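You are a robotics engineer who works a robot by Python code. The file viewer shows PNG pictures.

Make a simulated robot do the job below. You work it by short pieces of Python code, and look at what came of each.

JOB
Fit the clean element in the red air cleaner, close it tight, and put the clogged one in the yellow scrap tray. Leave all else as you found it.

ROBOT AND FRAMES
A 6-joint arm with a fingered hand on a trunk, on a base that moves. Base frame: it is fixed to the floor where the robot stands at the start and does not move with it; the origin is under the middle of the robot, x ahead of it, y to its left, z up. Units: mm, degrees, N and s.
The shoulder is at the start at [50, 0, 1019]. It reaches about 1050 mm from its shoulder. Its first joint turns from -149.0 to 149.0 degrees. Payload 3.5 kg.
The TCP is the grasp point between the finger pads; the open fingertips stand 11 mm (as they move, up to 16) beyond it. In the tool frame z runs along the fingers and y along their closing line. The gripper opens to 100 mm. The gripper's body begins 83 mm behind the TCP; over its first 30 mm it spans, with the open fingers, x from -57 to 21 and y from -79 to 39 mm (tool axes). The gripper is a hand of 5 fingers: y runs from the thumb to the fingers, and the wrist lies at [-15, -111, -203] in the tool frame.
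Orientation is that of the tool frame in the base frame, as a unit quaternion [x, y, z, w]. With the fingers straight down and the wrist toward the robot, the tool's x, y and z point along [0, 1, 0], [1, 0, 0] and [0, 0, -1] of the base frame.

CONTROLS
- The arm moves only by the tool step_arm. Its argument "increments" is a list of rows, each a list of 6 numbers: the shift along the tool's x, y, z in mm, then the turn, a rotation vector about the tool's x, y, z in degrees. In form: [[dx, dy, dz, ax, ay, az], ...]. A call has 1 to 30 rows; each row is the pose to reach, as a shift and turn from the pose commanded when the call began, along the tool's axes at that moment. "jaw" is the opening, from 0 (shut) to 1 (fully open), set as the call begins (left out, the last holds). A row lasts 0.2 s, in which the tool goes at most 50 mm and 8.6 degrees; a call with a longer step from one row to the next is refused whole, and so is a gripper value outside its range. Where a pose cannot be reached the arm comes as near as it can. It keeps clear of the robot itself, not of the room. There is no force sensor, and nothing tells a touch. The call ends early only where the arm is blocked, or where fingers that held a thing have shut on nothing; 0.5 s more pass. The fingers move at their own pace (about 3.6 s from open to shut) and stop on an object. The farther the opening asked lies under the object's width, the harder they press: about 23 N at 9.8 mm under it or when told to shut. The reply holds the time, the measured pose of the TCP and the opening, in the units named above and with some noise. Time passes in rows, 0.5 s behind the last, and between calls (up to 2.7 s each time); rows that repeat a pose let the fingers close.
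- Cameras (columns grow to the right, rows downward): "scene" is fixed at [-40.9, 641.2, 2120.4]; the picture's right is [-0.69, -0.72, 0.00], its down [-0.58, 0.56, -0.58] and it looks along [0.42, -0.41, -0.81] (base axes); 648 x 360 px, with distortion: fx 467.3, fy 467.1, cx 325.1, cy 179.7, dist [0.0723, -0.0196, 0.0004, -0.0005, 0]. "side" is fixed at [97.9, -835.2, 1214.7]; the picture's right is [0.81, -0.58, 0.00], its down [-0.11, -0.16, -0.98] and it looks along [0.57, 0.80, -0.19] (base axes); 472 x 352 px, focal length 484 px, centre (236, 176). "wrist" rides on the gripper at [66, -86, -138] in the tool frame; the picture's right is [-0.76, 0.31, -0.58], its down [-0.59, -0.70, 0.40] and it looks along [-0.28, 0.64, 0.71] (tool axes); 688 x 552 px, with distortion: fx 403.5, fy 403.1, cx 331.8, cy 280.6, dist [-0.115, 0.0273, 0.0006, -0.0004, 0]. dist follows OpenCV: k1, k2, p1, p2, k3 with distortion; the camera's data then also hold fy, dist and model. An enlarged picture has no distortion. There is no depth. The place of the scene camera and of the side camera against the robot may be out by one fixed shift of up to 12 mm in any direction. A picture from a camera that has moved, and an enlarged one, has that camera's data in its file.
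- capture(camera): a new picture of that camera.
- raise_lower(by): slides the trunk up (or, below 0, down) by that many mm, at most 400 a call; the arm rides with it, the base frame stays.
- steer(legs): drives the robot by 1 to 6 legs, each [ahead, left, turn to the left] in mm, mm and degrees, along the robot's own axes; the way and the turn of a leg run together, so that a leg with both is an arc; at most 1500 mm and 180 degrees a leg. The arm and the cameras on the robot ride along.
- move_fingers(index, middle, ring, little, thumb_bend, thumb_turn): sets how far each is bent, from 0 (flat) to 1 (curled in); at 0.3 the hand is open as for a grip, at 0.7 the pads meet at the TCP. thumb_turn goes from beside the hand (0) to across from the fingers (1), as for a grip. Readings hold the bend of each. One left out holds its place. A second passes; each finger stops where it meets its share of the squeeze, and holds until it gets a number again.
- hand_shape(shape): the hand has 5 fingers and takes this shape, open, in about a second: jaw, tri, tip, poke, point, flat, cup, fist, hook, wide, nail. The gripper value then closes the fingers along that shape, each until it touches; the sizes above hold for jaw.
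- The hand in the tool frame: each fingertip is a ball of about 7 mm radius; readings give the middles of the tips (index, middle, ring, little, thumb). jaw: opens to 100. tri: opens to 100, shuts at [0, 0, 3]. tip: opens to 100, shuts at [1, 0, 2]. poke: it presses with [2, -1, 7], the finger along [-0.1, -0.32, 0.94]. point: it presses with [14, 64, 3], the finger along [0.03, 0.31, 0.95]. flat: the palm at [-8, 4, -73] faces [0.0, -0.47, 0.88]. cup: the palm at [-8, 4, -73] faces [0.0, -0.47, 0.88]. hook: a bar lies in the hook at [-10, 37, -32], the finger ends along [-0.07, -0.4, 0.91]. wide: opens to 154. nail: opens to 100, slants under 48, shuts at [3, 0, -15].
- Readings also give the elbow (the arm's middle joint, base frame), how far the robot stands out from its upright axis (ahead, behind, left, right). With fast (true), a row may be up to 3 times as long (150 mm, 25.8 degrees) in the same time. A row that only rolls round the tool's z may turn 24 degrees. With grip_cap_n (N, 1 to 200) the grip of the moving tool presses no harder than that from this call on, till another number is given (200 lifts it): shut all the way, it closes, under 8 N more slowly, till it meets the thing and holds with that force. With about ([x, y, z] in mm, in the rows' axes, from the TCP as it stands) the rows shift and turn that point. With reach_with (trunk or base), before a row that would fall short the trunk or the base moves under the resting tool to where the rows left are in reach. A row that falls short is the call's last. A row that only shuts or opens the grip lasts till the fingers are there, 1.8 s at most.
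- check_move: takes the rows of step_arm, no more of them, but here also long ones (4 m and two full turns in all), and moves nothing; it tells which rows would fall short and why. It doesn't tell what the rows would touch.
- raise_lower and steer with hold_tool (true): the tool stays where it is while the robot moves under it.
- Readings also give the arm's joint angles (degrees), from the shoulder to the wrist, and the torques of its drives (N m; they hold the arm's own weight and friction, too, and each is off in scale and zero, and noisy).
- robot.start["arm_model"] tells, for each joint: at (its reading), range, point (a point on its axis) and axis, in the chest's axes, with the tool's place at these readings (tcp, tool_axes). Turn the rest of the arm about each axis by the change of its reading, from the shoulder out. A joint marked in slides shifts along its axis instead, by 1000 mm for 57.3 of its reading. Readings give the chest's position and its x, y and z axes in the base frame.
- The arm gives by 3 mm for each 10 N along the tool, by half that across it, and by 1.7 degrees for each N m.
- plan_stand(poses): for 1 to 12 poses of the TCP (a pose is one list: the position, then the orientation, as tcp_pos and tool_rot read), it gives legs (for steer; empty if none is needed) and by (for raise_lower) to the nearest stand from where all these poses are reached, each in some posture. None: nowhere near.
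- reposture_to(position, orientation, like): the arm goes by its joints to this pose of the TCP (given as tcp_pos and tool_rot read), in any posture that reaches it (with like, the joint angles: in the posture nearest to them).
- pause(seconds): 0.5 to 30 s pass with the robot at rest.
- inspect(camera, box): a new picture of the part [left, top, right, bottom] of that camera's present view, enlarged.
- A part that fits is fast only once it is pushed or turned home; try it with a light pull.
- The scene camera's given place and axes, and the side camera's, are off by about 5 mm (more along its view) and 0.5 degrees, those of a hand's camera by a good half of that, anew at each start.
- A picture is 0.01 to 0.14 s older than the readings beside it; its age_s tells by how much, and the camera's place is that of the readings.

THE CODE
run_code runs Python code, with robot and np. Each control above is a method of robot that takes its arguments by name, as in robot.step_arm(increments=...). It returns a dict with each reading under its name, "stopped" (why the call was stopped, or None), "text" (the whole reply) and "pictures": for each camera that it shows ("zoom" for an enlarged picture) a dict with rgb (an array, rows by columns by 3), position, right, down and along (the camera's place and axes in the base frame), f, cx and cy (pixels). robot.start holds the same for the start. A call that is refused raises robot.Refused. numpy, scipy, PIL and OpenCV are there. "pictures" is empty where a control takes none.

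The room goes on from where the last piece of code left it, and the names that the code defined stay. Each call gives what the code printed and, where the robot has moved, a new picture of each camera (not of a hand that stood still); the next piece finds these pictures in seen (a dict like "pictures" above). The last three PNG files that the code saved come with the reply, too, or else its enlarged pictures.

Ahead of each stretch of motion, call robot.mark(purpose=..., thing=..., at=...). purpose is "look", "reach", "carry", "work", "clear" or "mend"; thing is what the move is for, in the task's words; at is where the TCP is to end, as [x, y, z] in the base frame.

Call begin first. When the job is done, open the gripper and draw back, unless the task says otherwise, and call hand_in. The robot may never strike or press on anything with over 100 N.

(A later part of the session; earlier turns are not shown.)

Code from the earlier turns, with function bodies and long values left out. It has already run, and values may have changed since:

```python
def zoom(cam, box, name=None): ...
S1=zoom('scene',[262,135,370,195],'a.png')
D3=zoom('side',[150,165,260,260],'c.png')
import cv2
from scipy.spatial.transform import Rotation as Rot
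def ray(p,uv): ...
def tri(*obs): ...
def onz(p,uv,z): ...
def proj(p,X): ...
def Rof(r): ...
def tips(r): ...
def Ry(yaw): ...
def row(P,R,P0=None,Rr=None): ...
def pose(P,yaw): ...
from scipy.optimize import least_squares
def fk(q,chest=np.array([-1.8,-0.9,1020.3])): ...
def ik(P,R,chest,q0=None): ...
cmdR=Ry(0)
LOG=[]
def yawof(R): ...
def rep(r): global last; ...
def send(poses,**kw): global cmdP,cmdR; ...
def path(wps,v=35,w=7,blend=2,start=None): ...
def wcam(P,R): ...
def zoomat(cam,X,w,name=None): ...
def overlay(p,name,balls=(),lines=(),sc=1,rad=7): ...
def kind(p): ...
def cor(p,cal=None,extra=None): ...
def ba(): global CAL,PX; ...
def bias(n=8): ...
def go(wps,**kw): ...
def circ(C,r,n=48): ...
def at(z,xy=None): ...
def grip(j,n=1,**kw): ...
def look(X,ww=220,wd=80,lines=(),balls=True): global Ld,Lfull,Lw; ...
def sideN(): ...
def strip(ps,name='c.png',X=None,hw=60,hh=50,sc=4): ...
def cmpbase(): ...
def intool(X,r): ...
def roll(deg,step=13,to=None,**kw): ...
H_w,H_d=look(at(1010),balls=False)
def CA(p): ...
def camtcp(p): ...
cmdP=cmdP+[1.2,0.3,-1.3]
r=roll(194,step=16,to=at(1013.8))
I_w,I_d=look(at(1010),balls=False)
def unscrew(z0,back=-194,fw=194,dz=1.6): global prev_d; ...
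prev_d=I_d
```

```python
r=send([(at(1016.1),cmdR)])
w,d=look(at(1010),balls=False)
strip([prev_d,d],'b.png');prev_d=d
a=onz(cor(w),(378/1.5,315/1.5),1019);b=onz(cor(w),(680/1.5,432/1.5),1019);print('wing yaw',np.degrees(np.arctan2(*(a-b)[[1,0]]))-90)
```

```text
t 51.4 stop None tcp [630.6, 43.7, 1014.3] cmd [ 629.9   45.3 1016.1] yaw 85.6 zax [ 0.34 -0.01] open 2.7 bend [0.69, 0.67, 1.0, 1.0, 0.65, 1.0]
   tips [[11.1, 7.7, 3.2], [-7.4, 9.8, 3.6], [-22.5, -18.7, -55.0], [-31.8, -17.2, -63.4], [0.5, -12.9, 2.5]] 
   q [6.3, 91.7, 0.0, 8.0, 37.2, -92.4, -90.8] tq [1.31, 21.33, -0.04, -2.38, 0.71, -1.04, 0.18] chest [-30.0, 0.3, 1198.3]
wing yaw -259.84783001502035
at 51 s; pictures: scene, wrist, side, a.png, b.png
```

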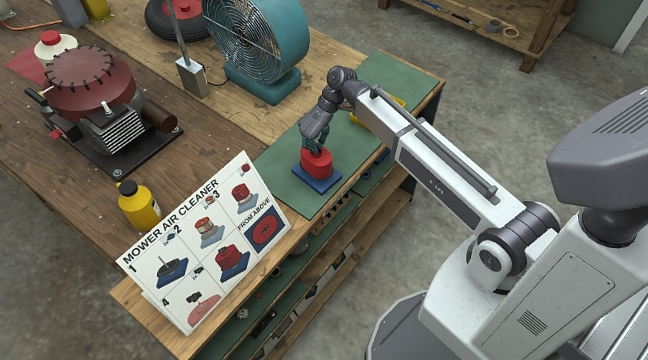

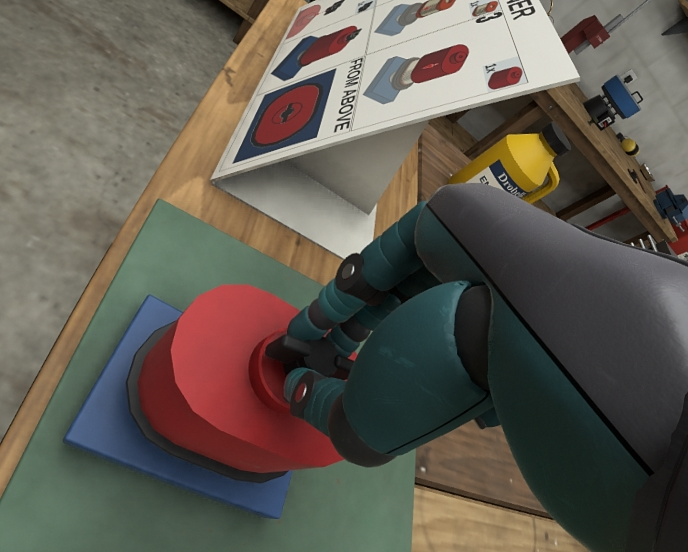

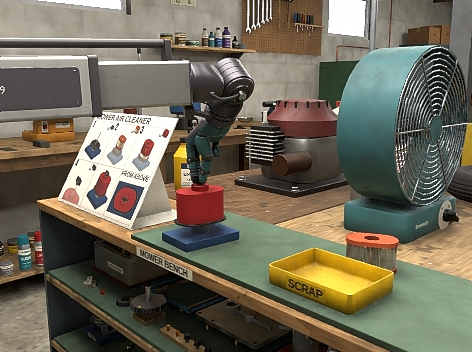

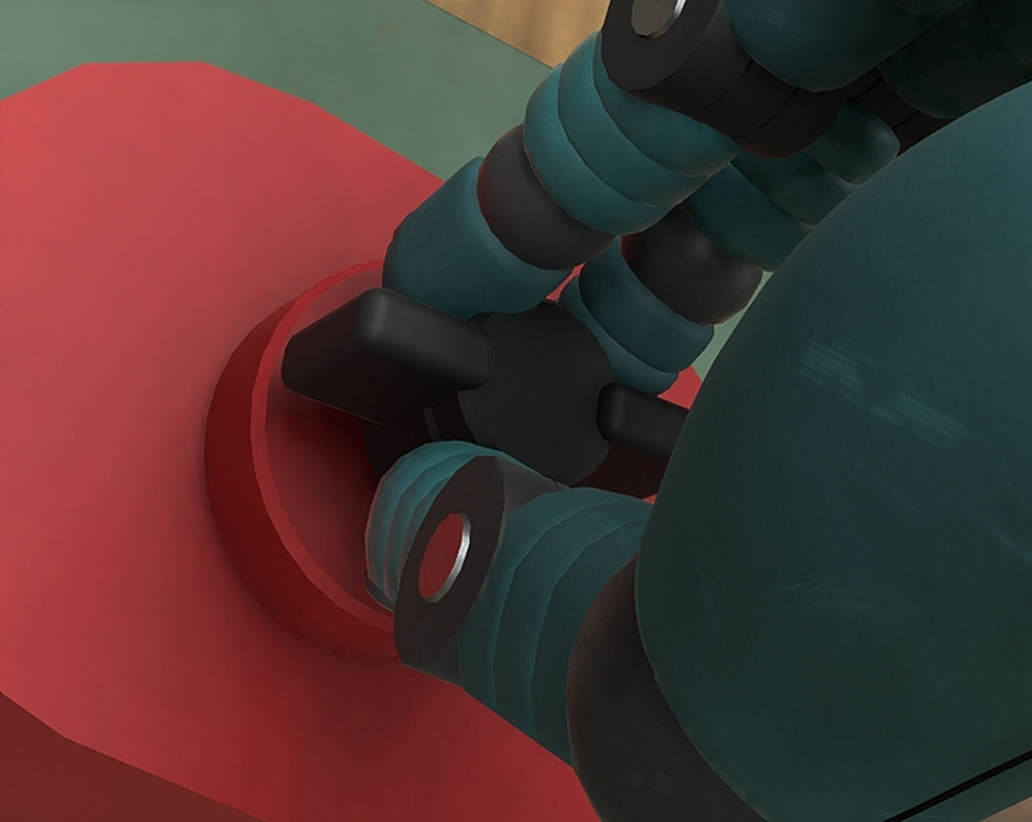

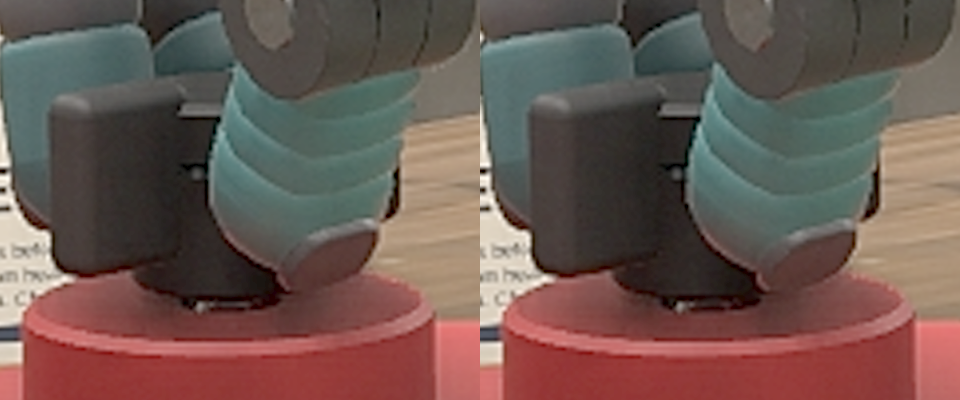

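```python
print(LOG[-1]['text']);print(LOG[-2]['text'][:400]);print(LOG[-1].keys());print(yawof(cmdR))
print(robot.check_move(increments=[[0,0,0,0,0,0]])['text'])
print(robot.check_move(increments=[[0,0,-2,0,0,0],[0,0,-5,0,0,0],[0,0,-20,0,0,0]])['text'])
```

```text
t: 51.4
tcp_pos: [630.6, 43.7, 1014.3]
tool_rot: [0.038, 0.999, 0.0, 0.003]
opening: 2.7
shape: tri
bend: [0.69, 0.67, 1.0, 1.0, 0.65, 1.0]
fingertips: [[11.1, 7.7, 3.2], [-7.4, 9.8, 3.6], [-22.5, -18.7, -55.0], [-31.8, -17.2, -63.4], [0.5, -12.9, 2.5]]
joint angles: [6.3, 91.7, 0.0, 8.0, 37.2, -92.4, -90.8]
joint torques: [1.31, 21.33, -0.04, -2.38, 0.71, -1.04, 0.18]
elbow: [537.8, -59.0, 1212.2]
joints allow a turn about the tool's z of: [200.0, 0.0]
trunk travel left (down, up): [-694.0, 16.0]
robot x, y, heading: [-31.1, 1.7, 0.2]
stands out: [724.0, 328.0, 310.0, 310.0]
chest position: [-30.0, 0.3, 1198.3]
chest axes: [[1.0, 0.0, -0.0003], [0.0, 1.0, -0.0009], [0.0003, 0.0009, 1.0]]
t: 51.1
tcp_pos: [630.6, 43.7, 1014.4]
tool_rot: [0.037, 0.999, 0.0, 0.003]
opening: 2.7
shape: tri
bend: [0.69, 0.67, 1.0, 1.0, 0.65, 1.0]
fingertips: [[11.1, 7.7, 3.2], [-7.4, 9.8, 3.6], [-22.5, -18.7, -55.0], [-31.8, -17.2, -63.4], [0.5, -12.9, 2.5]]
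joint angles: [6.3, 91.7, 0.0, 8.0, 37.1, -92.3, -90.8]
joint torques: [1.25, 21.08, 0.15, -2.49, 0.74, -1.07, 0.22]
elbow: [537.8, -59.0, 1212.2]
dict_keys(['stopped', 'text', 't', 'tcp_pos', 'tool_rot', 'opening', 'shape', 'bend', 'fingertips', 'joint angles', 'joint torques', 'elbow', "joints allow a turn about the tool's z of", 'trunk travel left (down, up)', 'robot x, y, heading', 'stands out', 'chest position', 'chest axes', 'pictures'])
87.99999999999997
every row is in reach
fingertips at the last pose, as now bent (base frame): [[619.0, 54.0, 1013.0], [637.0, 54.0, 1012.0], [651.0, 24.0, 1071.0], [660.0, 25.0, 1079.0], [627.0, 31.0, 1014.0]]
would fall short: row 2, 3 (row 2: the arm would meet the robot's body; short by 5.0 mm and 0.0 degrees; no clear posture reaches the last pose from here; it does with the base 0.0 mm ahead and -200.0 to the left; it does with the tool turned by [10.0, -11.0, 0.0] degrees about the base axes; with reach_with the robot looks for a place from which the rows are in reach)
fingertips at the last pose, as now bent (base frame): [[619.0, 54.0, 1033.0], [637.0, 54.0, 1032.0], [651.0, 24.0, 1091.0], [660.0, 25.0, 1099.0], [627.0, 31.0, 1034.0]]
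at 51 s; pictures: scene, wrist, side
```

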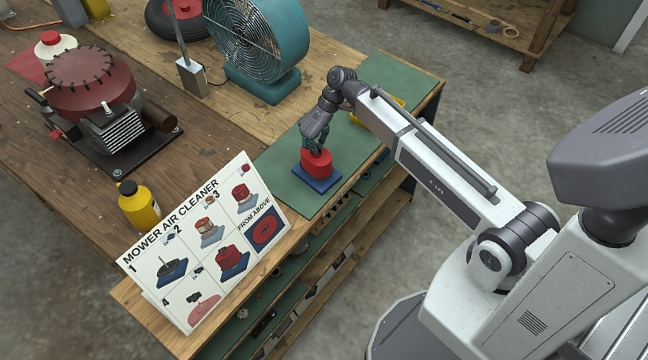

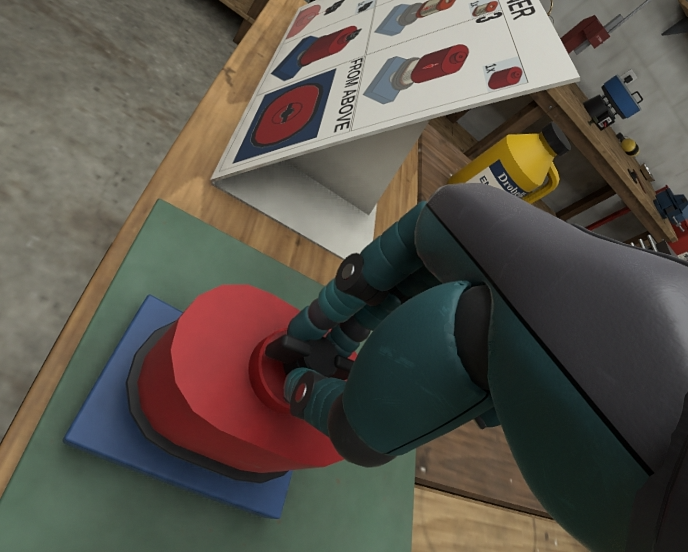

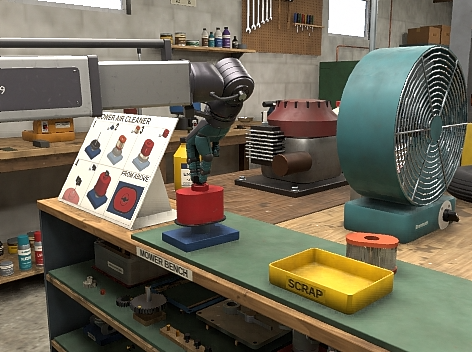

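```python
cmdP=at(1014.1);cmdR=Ry(85.8)
K_w,K_d=unscrew(1013.0,back=-170,fw=154,dz=2.5)
```

```text
t 53.2 stop None tcp [628.9, 44.2, 1015.6] cmd [ 629.9   45.3 1014.1] yaw 85.3 zax [-0.01 -0.23] open 51.9 bend [0.5, 0.5, 0.94, 0.96, 0.49, 1.0]
   tips [[8.9, 32.1, 4.3], [-8.3, 32.2, 2.3], [-23.6, -17.0, -40.8], [-33.0, -15.2, -49.0], [-0.1, -32.5, 2.9]] 
   q [6.3, 91.9, 0.0, 8.0, 36.9, -92.6, -90.2] tq [-0.01, 18.66, 0.03, 1.25, 0.68, 0.09, -0.01] chest [-30.8, 1.2, 1198.1]
t 55.5 stop None tcp [630.1, 44.5, 1015.8] cmd [ 629.9   45.3 1013. ] yaw -84.5 zax [0.23 0.01] open 51.9 bend [0.5, 0.5, 0.94, 0.96, 0.49, 1.0]
   tips [[8.9, 32.1, 4.3], [-8.3, 32.2, 2.3], [-24.1, -16.0, -41.2], [-33.0, -15.2, -49.0], [-0.1, -32.5, 2.9]] 
   q [-14.7, 91.9, 0.0, 7.1, -36.8, -96.8, 96.2] tq [-0.06, 17.52, 0.01, 1.54, -0.96, -0.03, -0.05] chest [-30.9, 1.6, 1198.1]
t 58.8 stop None tcp [629.3, 45.7, 1014.4] cmd [ 629.9   45.3 1013. ] yaw -84.4 zax [-0.11 -0.12] open 12.9 bend [0.67, 0.68, 0.96, 0.99, 0.64, 1.0]
   tips [[7.9, 10.8, 3.0], [-8.3, 10.1, 3.2], [-23.4, -17.9, -45.8], [-31.2, -16.6, -54.6], [1.2, -14.9, 2.3]] 
   q [-14.7, 91.8, 0.0, 7.1, -36.8, -96.9, 96.0] tq [0.92, 18.56, 0.06, 1.23, -1.28, -0.01, 0.0] chest [-30.6, 0.6, 1198.7]
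t 61.4 stop None tcp [629.6, 44.0, 1016.4] cmd [ 629.9   45.3 1015.5] yaw 69.6 zax [0. 0.] open 11.1 bend [0.68, 0.69, 1.0, 1.0, 0.65, 1.0]
   tips [[10.5, 11.0, 2.7], [-9.8, 9.3, 3.1], [-22.5, -19.9, -54.3], [-31.8, -16.8, -61.8], [-0.9, -11.6, 2.0]] 
   q [6.5, 92.0, 0.0, 6.3, 36.0, -83.4, -77.5] tq [-0.64, 20.5, 0.04, 0.27, 1.46, 0.08, 0.09] chest [-30.6, 1.6, 1196.7]
at 61 s; pictures: scene, wrist, side, a.png, b.png
```

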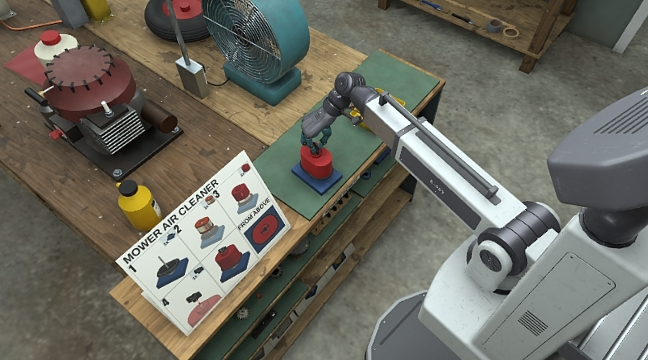

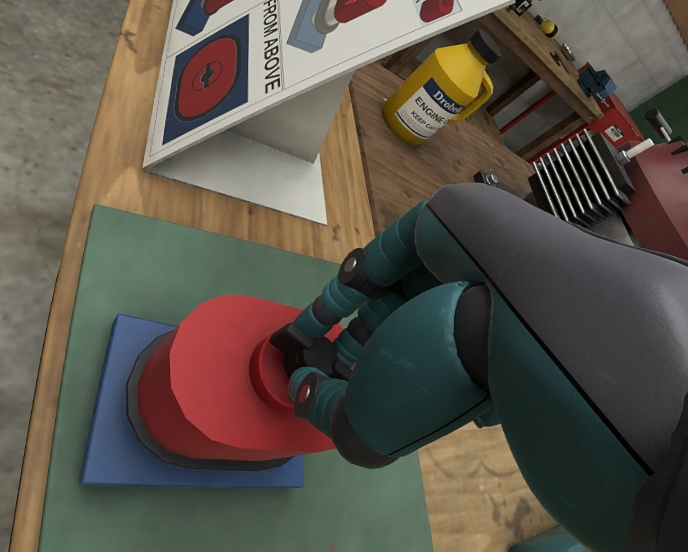

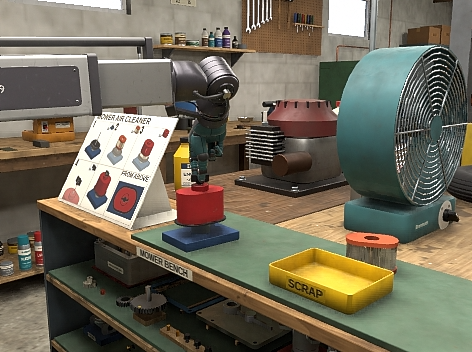

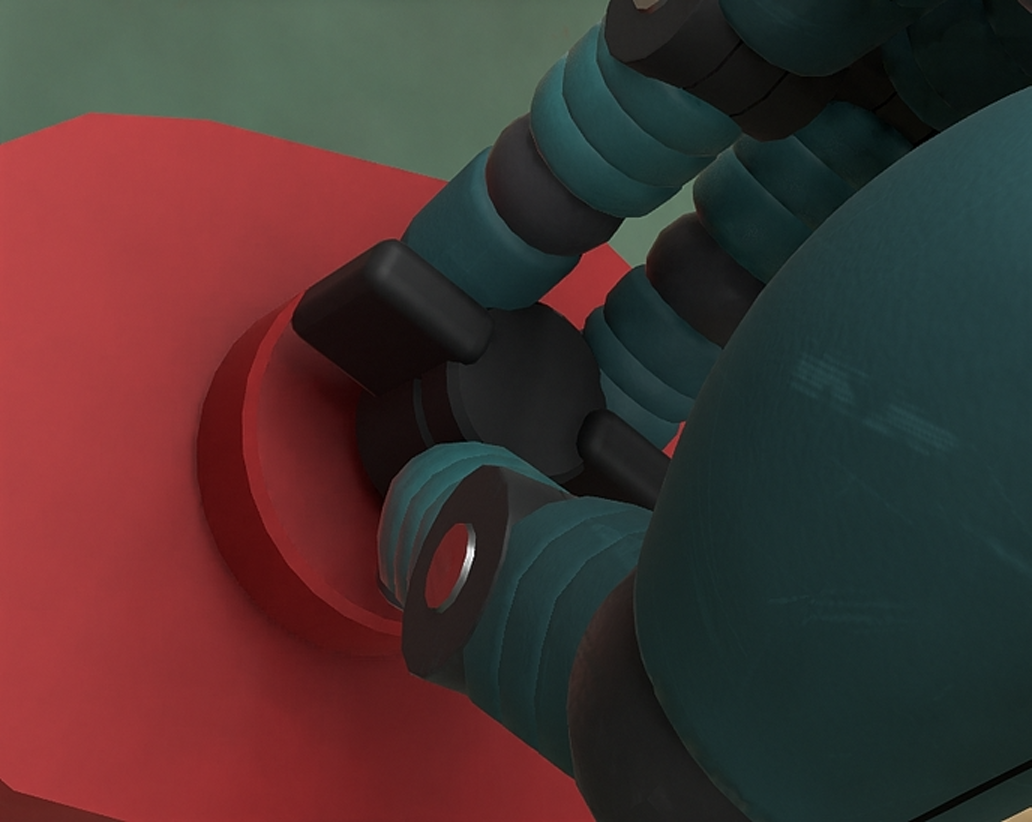

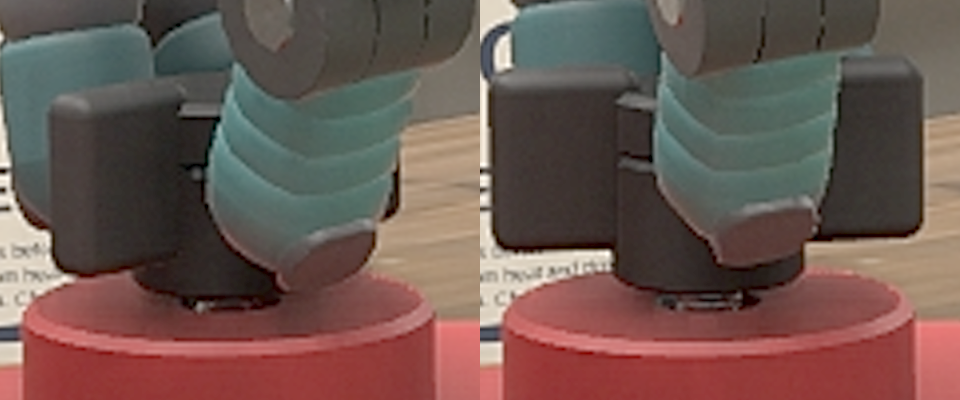

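```python
K_w,K_d=unscrew(1013.0,back=-181,fw=185,dz=2.5)
```

```text
t 63.3 stop None tcp [628.6, 44.4, 1017.4] cmd [ 629.9   45.3 1015.5] yaw 69.6 zax [0. 0.] open 52.6 bend [0.49, 0.5, 0.94, 0.96, 0.49, 1.0]
   tips [[9.2, 32.7, 3.2], [-9.0, 31.8, 4.6], [-22.8, -17.4, -41.8], [-33.0, -16.3, -50.1], [0.3, -33.7, 2.9]] 
   q [6.4, 92.1, 0.0, 6.3, 36.0, -83.5, -77.4] tq [0.08, 17.81, -0.03, 1.09, 0.69, 0.22, -0.01] chest [-31.6, 0.8, 1197.9]
t 65.7 stop None tcp [629.5, 45.0, 1014.9] cmd [ 629.9   45.3 1013. ] yaw -111.3 zax [0.25 0.07] open 51.7 bend [0.5, 0.5, 0.94, 0.96, 0.5, 1.0]
   tips [[9.5, 31.6, 4.2], [-9.0, 31.8, 4.6], [-22.8, -17.4, -41.8], [-32.4, -16.1, -49.8], [0.3, -33.7, 2.9]] 
   q [-13.5, 91.7, 0.0, 10.0, -32.0, -111.3, 118.2] tq [0.15, 18.63, 0.05, -0.44, -0.67, -0.26, -0.03] chest [-31.4, 1.2, 1197.9]
t 68.2 stop None tcp [628.2, 44.3, 1013.6] cmd [ 629.9   45.3 1013. ] yaw -111.2 zax [-0.11  0.02] open 7.0 bend [0.69, 0.67, 0.97, 1.0, 0.64, 1.0]
   tips [[8.7, 7.8, 1.9], [-4.5, 10.7, 3.6], [-22.6, -19.3, -46.9], [-31.2, -18.1, -56.7], [2.1, -14.8, 3.2]] 
   q [-13.4, 91.6, 0.0, 10.0, -32.0, -111.6, 117.9] tq [-1.02, 20.75, 0.04, 4.77, -0.74, 0.53, 0.1] chest [-31.7, 1.0, 1197.9]
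t 71.2 stop None tcp [629.9, 45.7, 1015.1] cmd [ 629.9   45.3 1015.5] yaw 73.4 zax [ 0.34 -0.05] open 7.0 bend [0.68, 0.68, 1.0, 1.0, 0.64, 1.0]
   tips [[6.7, 10.1, 3.2], [-7.7, 9.6, 4.1], [-23.7, -20.7, -55.5], [-31.9, -17.3, -63.1], [1.8, -14.7, 2.1]] 
   q [6.4, 91.9, 0.0, 6.6, 36.5, -85.2, -80.9] tq [2.91, 20.52, -0.01, 3.51, 0.26, 0.57, -0.17] chest [-30.7, 1.5, 1198.5]
at 71 s; pictures: scene, wrist, side, a.png, b.png
```

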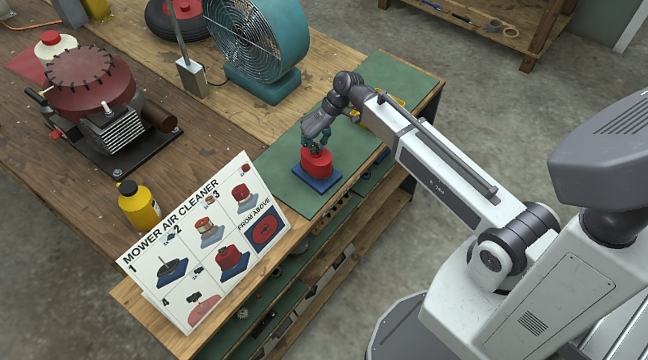

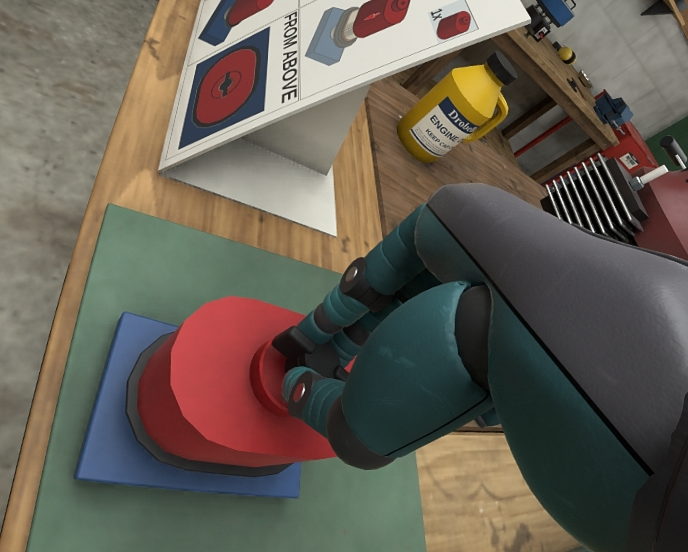

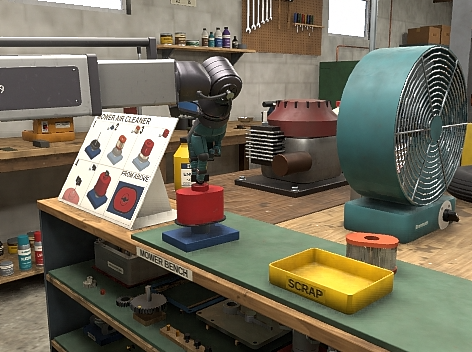

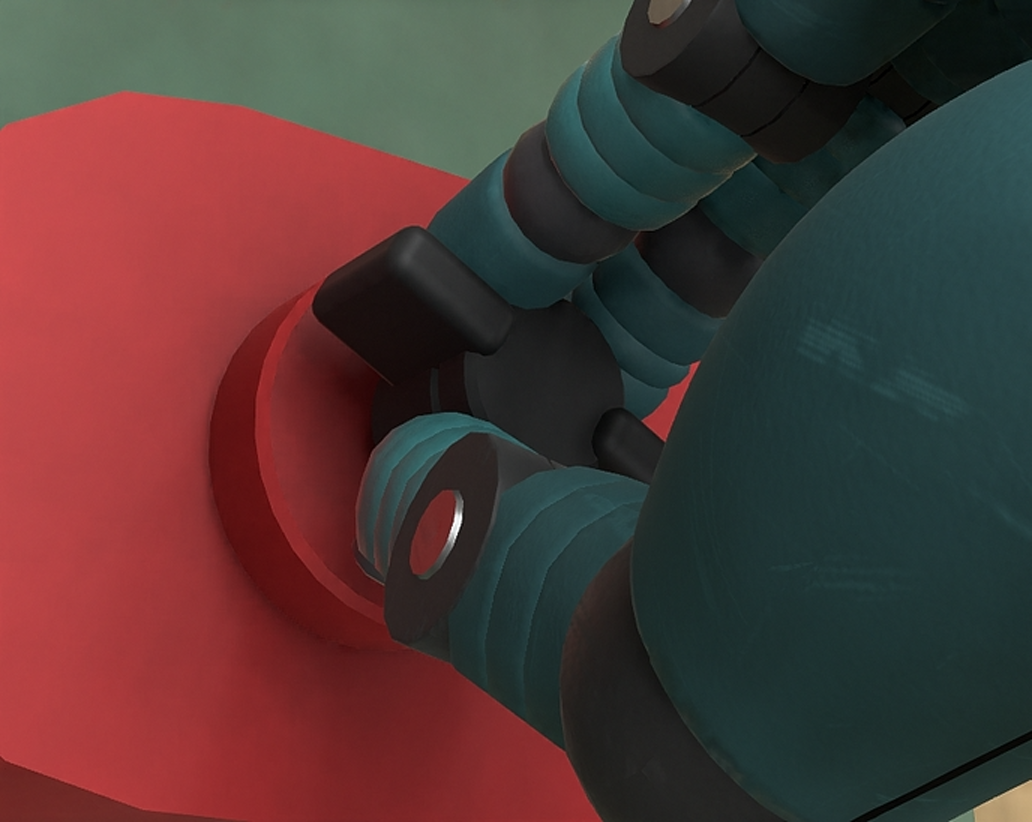

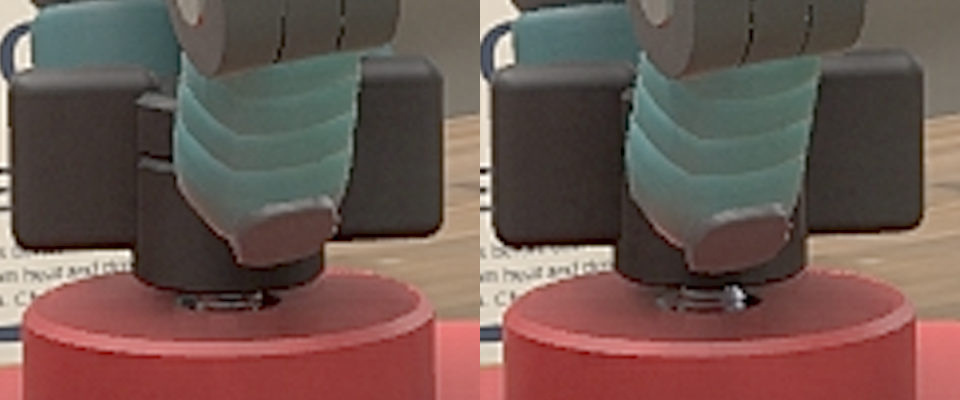

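```python
K_w,K_d=unscrew(1013.5,back=-184,fw=184,dz=2.5)
```

```text
t 72.9 stop None tcp [630.0, 44.1, 1017.1] cmd [ 629.9   45.3 1015.5] yaw 73.3 zax [-0.13 -0.1 ] open 50.5 bend [0.5, 0.5, 0.94, 0.97, 0.5, 1.0]
   tips [[8.0, 32.1, 4.5], [-9.4, 31.9, 4.1], [-22.6, -17.2, -42.2], [-32.6, -15.1, -50.9], [-0.2, -33.0, 3.4]] 
   q [6.5, 92.1, 0.0, 6.7, 36.4, -85.7, -80.5] tq [0.0, 17.97, -0.09, 0.99, 0.68, 0.18, 0.0] chest [-30.5, 0.3, 1198.2]
t 75.4 stop None tcp [629.6, 42.7, 1015.7] cmd [ 629.9   45.3 1013.5] yaw -110.6 zax [ 0. -0.] open 51.2 bend [0.5, 0.5, 0.94, 0.96, 0.5, 1.0]
   tips [[8.5, 32.0, 4.3], [-8.0, 32.4, 3.7], [-22.6, -17.2, -41.0], [-32.6, -16.0, -48.9], [-0.2, -33.0, 3.4]] 
   q [-13.4, 91.7, 0.0, 9.9, -32.2, -111.2, 117.3] tq [-0.25, 19.39, -0.04, 1.06, -0.71, -0.3, -0.04] chest [-30.4, 0.7, 1198.2]
t 78.1 stop None tcp [629.9, 42.9, 1014.1] cmd [ 629.9   45.3 1013.5] yaw -110.4 zax [-0.23  0.04] open 8.1 bend [0.68, 0.69, 0.97, 1.0, 0.65, 1.0]
   tips [[9.2, 9.0, 3.4], [-8.7, 8.9, 3.4], [-22.8, -17.6, -46.0], [-32.2, -16.6, -56.1], [-0.3, -14.7, 3.2]] 
   q [-13.5, 91.8, 0.0, 10.0, -32.2, -111.3, 117.1] tq [0.51, 18.73, -0.05, 0.31, -0.85, -0.48, -0.01] chest [-30.2, 0.8, 1198.2]
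t 81.1 stop None tcp [628.7, 45.2, 1015.2] cmd [ 629.9   45.3 1016. ] yaw 73.7 zax [0.41 0.4 ] open 8.1 bend [0.67, 0.7, 1.0, 1.0, 0.65, 1.0]
   tips [[7.4, 10.1, 2.6], [-10.7, 7.8, 3.3], [-23.4, -18.9, -55.4], [-31.8, -16.5, -61.3], [0.9, -12.4, 1.9]] 
   q [6.6, 91.9, 0.0, 6.6, 36.9, -85.4, -81.2] tq [2.28, 22.62, -0.04, 5.81, 0.79, 1.21, -0.16] chest [-30.4, 0.7, 1198.2]
at 81 s; pictures: scene, wrist, side, a.png, b.png
```

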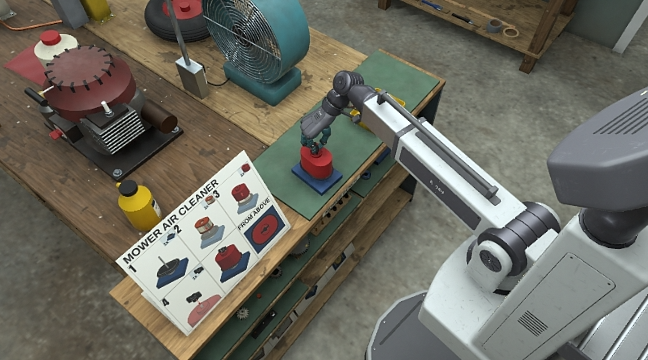

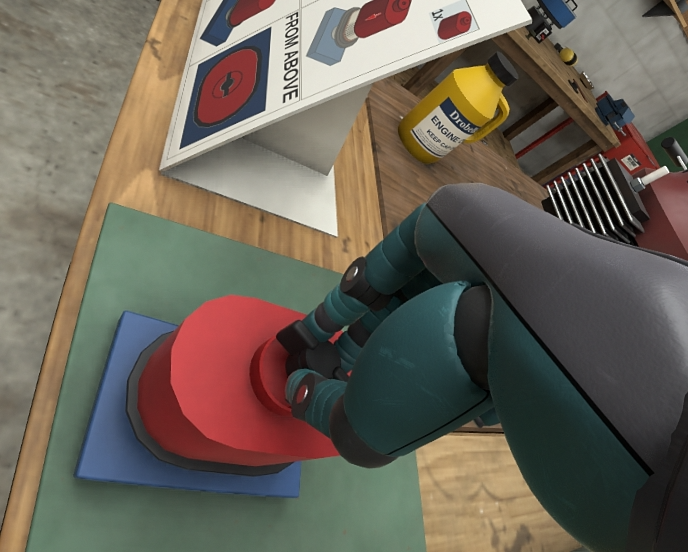

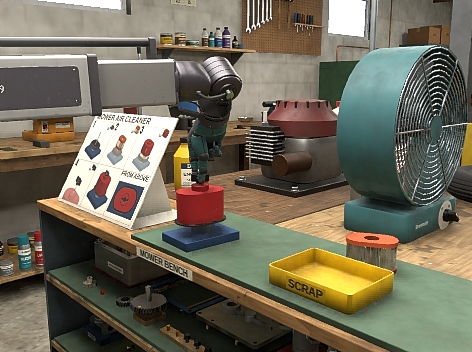

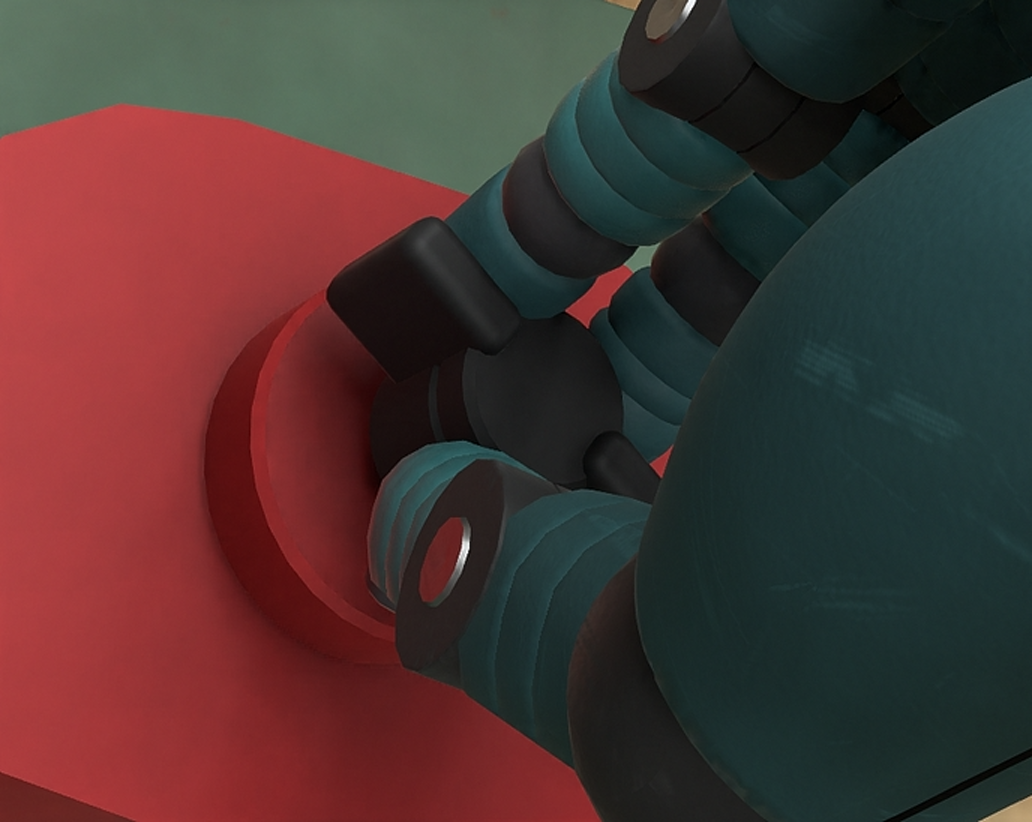

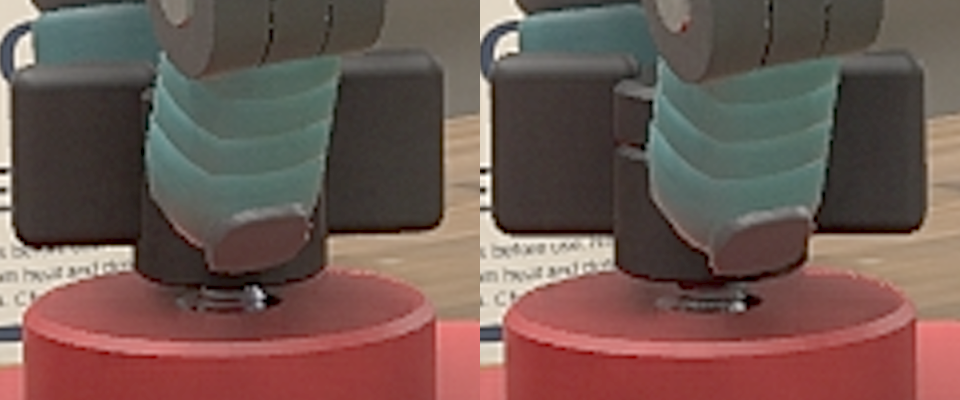

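```python
K_w,K_d=unscrew(1014.0,back=-188,fw=193,dz=2.2)
```

```text
t 83.0 stop None tcp [628.0, 44.1, 1019.4] cmd [ 629.9   45.3 1016. ] yaw 73.7 zax [ 0.11 -0.02] open 50.4 bend [0.5, 0.5, 0.94, 0.96, 0.5, 1.0]
   tips [[8.8, 32.0, 3.7], [-9.0, 31.7, 2.9], [-22.9, -15.2, -40.8], [-32.8, -15.8, -49.6], [-0.6, -32.6, 3.2]] 
   q [6.5, 92.2, 0.0, 6.7, 36.5, -85.8, -80.9] tq [-0.12, 17.94, -0.08, 1.28, 0.7, 0.19, -0.02] chest [-30.5, 0.3, 1198.2]
t 85.6 stop None tcp [629.3, 44.6, 1017.0] cmd [ 629.9   45.3 1014. ] yaw -114.5 zax [ 0.22 -0.05] open 50.8 bend [0.5, 0.5, 0.94, 0.96, 0.5, 1.0]
   tips [[8.8, 32.0, 3.7], [-9.0, 31.7, 2.9], [-22.9, -15.2, -40.8], [-32.8, -15.8, -49.6], [-0.6, -32.6, 3.2]] 
   q [-13.2, 91.8, 0.0, 10.3, -31.1, -112.9, 120.8] tq [-0.15, 18.68, -0.07, 1.86, -0.77, -0.24, 0.02] chest [-30.4, 0.7, 1198.2]
t 88.1 stop None tcp [631.0, 45.8, 1014.8] cmd [ 629.9   45.3 1014. ] yaw -114.4 zax [0.14 0.09] open 12.4 bend [0.68, 0.68, 0.96, 0.99, 0.65, 1.0]
   tips [[9.5, 11.2, 2.2], [-9.1, 10.0, 3.0], [-23.3, -17.7, -46.4], [-31.6, -17.6, -54.3], [-0.2, -14.1, 1.9]] 
   q [-13.2, 91.8, 0.0, 10.3, -31.1, -112.9, 120.7] tq [0.89, 19.28, -0.03, 0.44, -1.21, -0.44, 0.08] chest [-30.4, 1.5, 1198.2]
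t 91.3 stop None tcp [631.0, 45.2, 1015.5] cmd [ 629.9   45.3 1016.2] yaw 78.8 zax [ 0.57 -0.06] open 5.8 bend [0.67, 0.68, 1.0, 1.0, 0.65, 1.0]
   tips [[8.8, 10.7, 3.4], [-6.9, 9.2, 2.9], [-22.2, -19.9, -54.9], [-32.3, -17.7, -63.3], [1.9, -13.0, 1.5]] 
   q [6.4, 92.0, 0.0, 7.2, 36.9, -88.2, -85.2] tq [1.45, 24.15, -0.04, 2.56, 1.04, 0.45, -0.07] chest [-30.0, 1.2, 1198.1]
at 91 s; pictures: scene, wrist, side, a.png, b.png
```

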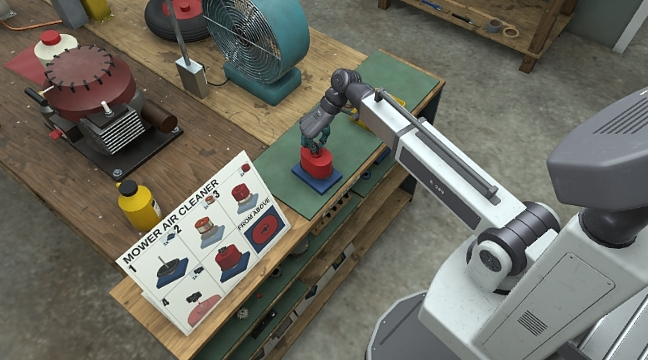

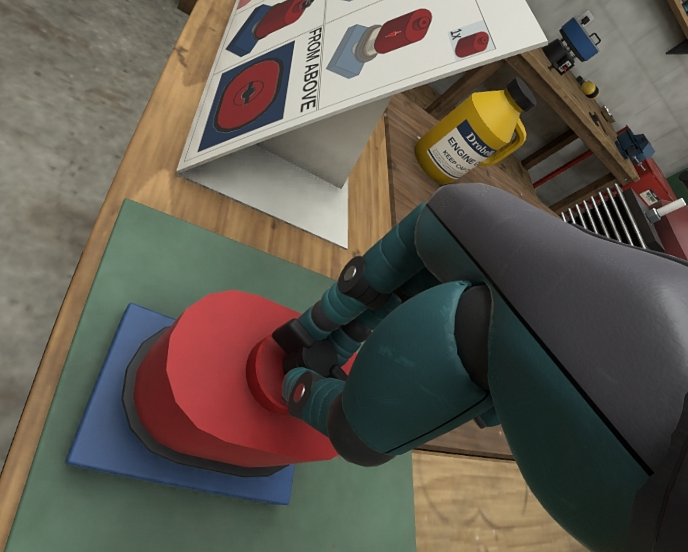

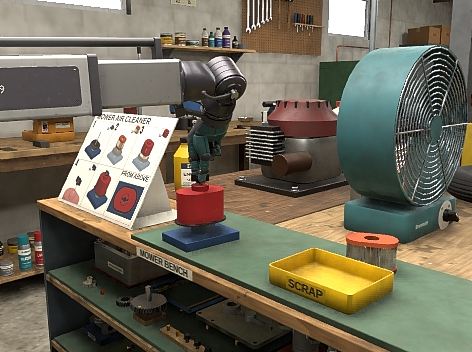

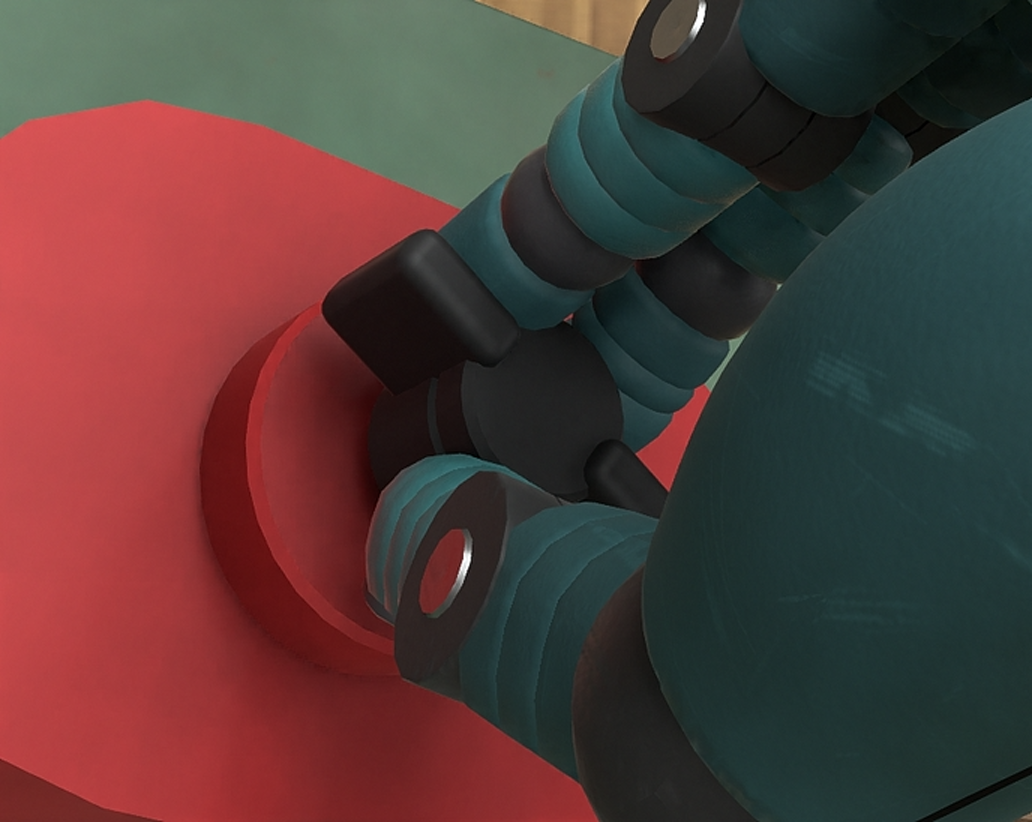

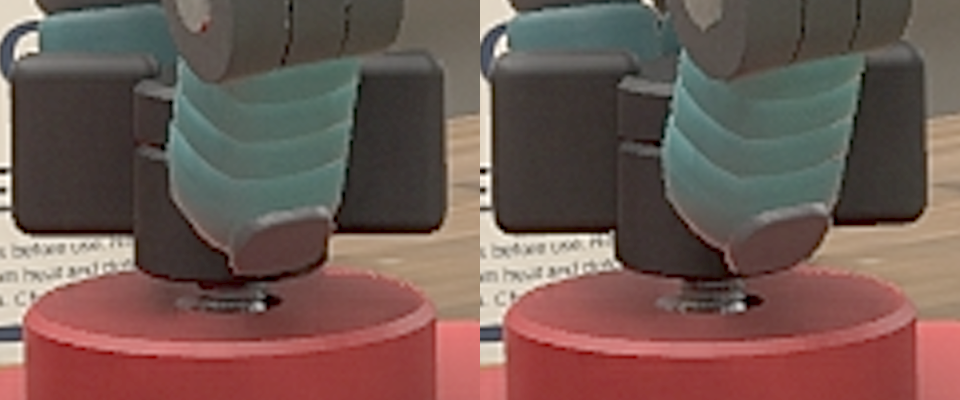

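```python
K_w,K_d=unscrew(1014.6,back=-193,fw=193,dz=1.2)
```

```text
t 93.0 stop None tcp [629.2, 43.3, 1017.3] cmd [ 629.9   45.3 1016.2] yaw 78.5 zax [-0.1   0.13] open 50.9 bend [0.5, 0.5, 0.94, 0.96, 0.5, 1.0]
   tips [[9.3, 32.2, 3.8], [-9.3, 32.1, 3.8], [-24.2, -15.8, -41.7], [-33.1, -16.4, -49.1], [0.1, -33.3, 3.2]] 
   q [6.5, 92.1, 0.0, 7.3, 37.1, -88.9, -84.8] tq [0.12, 18.21, -0.03, 1.4, 0.69, 0.11, 0.0] chest [-30.5, 0.5, 1199.7]
t 95.4 stop None tcp [630.5, 45.1, 1016.4] cmd [ 629.9   45.3 1014.6] yaw -114.2 zax [0.25 0.06] open 50.9 bend [0.5, 0.5, 0.94, 0.96, 0.5, 1.0]
   tips [[9.3, 32.2, 3.8], [-7.4, 31.9, 3.8], [-23.4, -16.5, -41.0], [-34.3, -15.9, -48.9], [0.1, -33.3, 3.2]] 
   q [-13.2, 91.8, 0.0, 10.3, -31.1, -112.9, 120.7] tq [0.33, 19.24, -0.02, 1.1, -0.64, -0.36, -0.05] chest [-30.3, 0.9, 1199.7]
t 98.1 stop None tcp [626.4, 46.9, 1015.9] cmd [ 629.9   45.3 1014.6] yaw -114.2 zax [-0.2   0.16] open 5.6 bend [0.67, 0.71, 0.98, 1.0, 0.66, 1.0]
   tips [[9.1, 10.7, 3.3], [-8.2, 5.5, 2.9], [-22.7, -18.9, -47.7], [-32.4, -17.0, -57.1], [2.8, -12.7, 3.3]] 
   q [-13.3, 91.8, 0.0, 10.3, -31.0, -113.1, 120.4] tq [3.09, 21.61, 0.06, 5.82, -2.08, 0.69, 0.29] chest [-31.7, 1.7, 1198.3]
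t 101.4 stop None tcp [630.1, 43.9, 1016.6] cmd [ 629.9   45.3 1015.8] yaw 79.0 zax [0.24 0.09] open 4.7 bend [0.68, 0.69, 1.0, 1.0, 0.66, 1.0]
   tips [[9.6, 9.1, 3.3], [-12.5, 8.4, 2.8], [-22.2, -19.4, -54.9], [-31.7, -17.1, -63.4], [-2.8, -11.8, 1.2]] 
   q [6.6, 92.0, 0.0, 7.3, 37.0, -88.7, -85.3] tq [-0.91, 19.86, 0.09, -0.29, 1.16, -0.28, 0.15] chest [-30.3, 0.6, 1198.2]
at 101 s; pictures: scene, wrist, side, a.png, b.png
```

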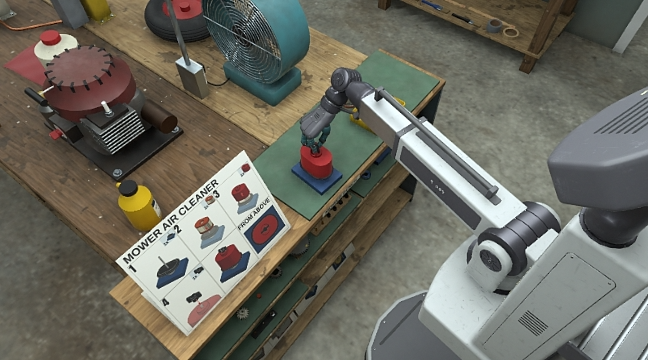

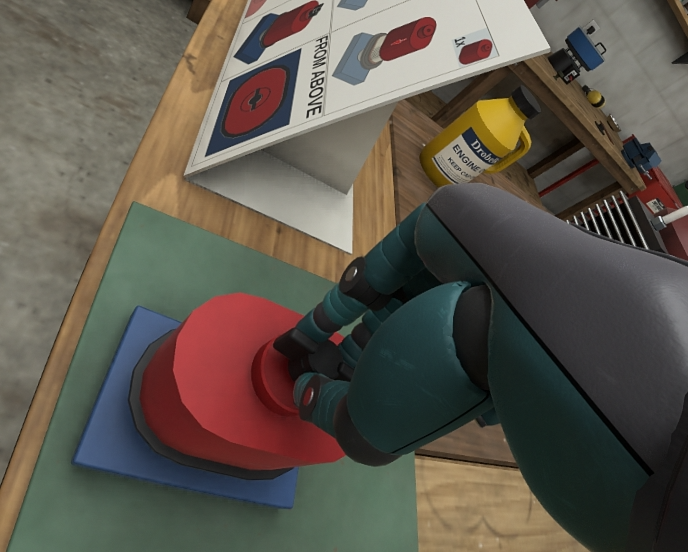

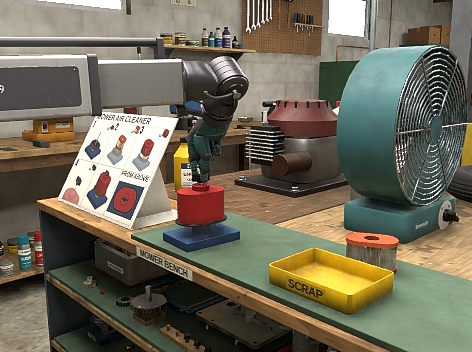

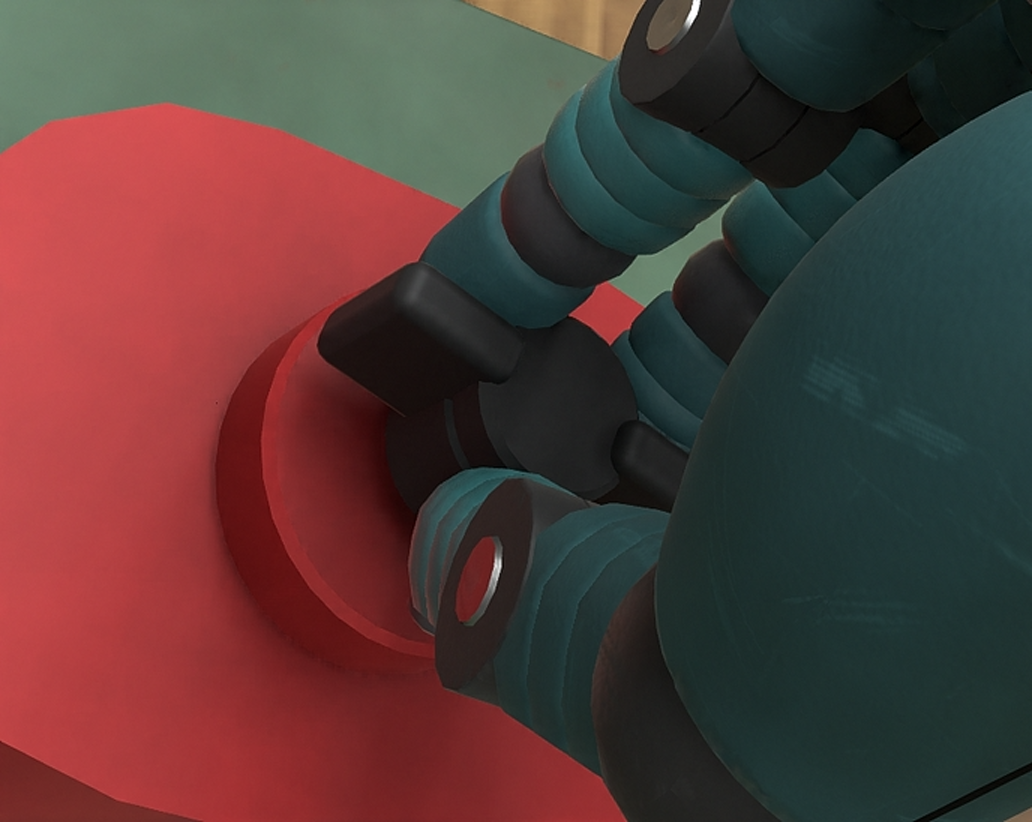

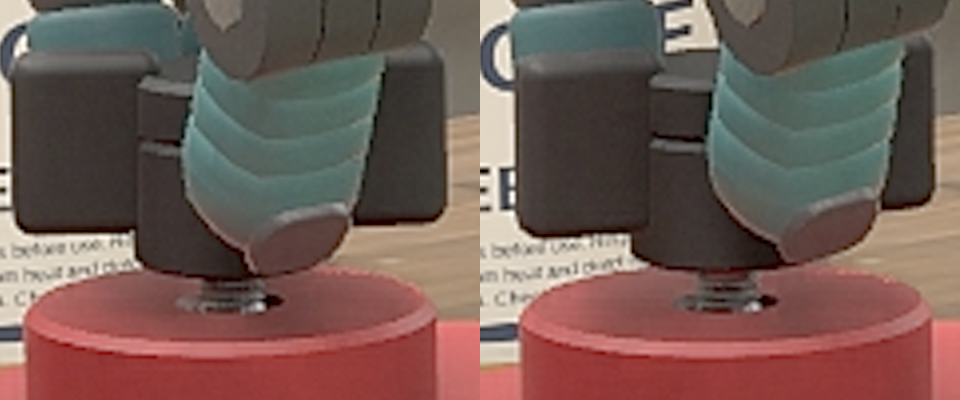

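```python
def tmatch(p,q,uv,h=20,m=20):
    u,v=uv
    P=cv2.copyMakeBorder(p['rgb'],60,60,60,60,cv2.BORDER_REPLICATE);Q=cv2.copyMakeBorder(q['rgb'],60,60,60,60,cv2.BORDER_REPLICATE);u+=60;v+=60
    t=cv2.resize(P[v-h:v+h,u-h:u+h],None,fx=8,fy=8,interpolation=cv2.INTER_CUBIC);s=cv2.resize(Q[v-h-m:v+h+m,u-h-m:u+h+m],None,fx=8,fy=8,interpolation=cv2.INTER_CUBIC)
    R=cv2.matchTemplate(s,t,cv2.TM_CCOEFF_NORMED);_,mx,_,l=cv2.minMaxLoc(R);return np.array(l)/8-m,mx
def baseshift():
    a=zoom('side',[150,165,260,260]);b=zoom('scene',[262,135,370,195]);obs=[]
    for p,q,uvs in((D3,a,[(76,262),(164,305),(361,258)]),(S1,b,[(177,210),(480,248),(357,338)])):
        for uv in uvs:
            d,mx=tmatch(p,q,uv)
            if mx>.9: obs.append((p,onz(cor(p),uv,883),np.array(uv)+d))
    C=np.array([629,46,0])
    def f(x): return np.concatenate([proj(cor(p),C+Rot.from_euler('z',x[2],degrees=True).apply(X-C)+[x[0],x[1],0])[0]-uv for p,X,uv in obs]+[x*.01])
    s=least_squares(f,np.zeros(3));print('base shift',s.x,'n',len(obs),'rms',np.sqrt(2*s.cost/len(obs)).round(2));return s.x
bs=baseshift()
```

```text
base shift [ 1.95 -2.02  0.23] n 6 rms 0.13
at 101 s; pictures: 192_zoom.png, 193_zoom.png
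```

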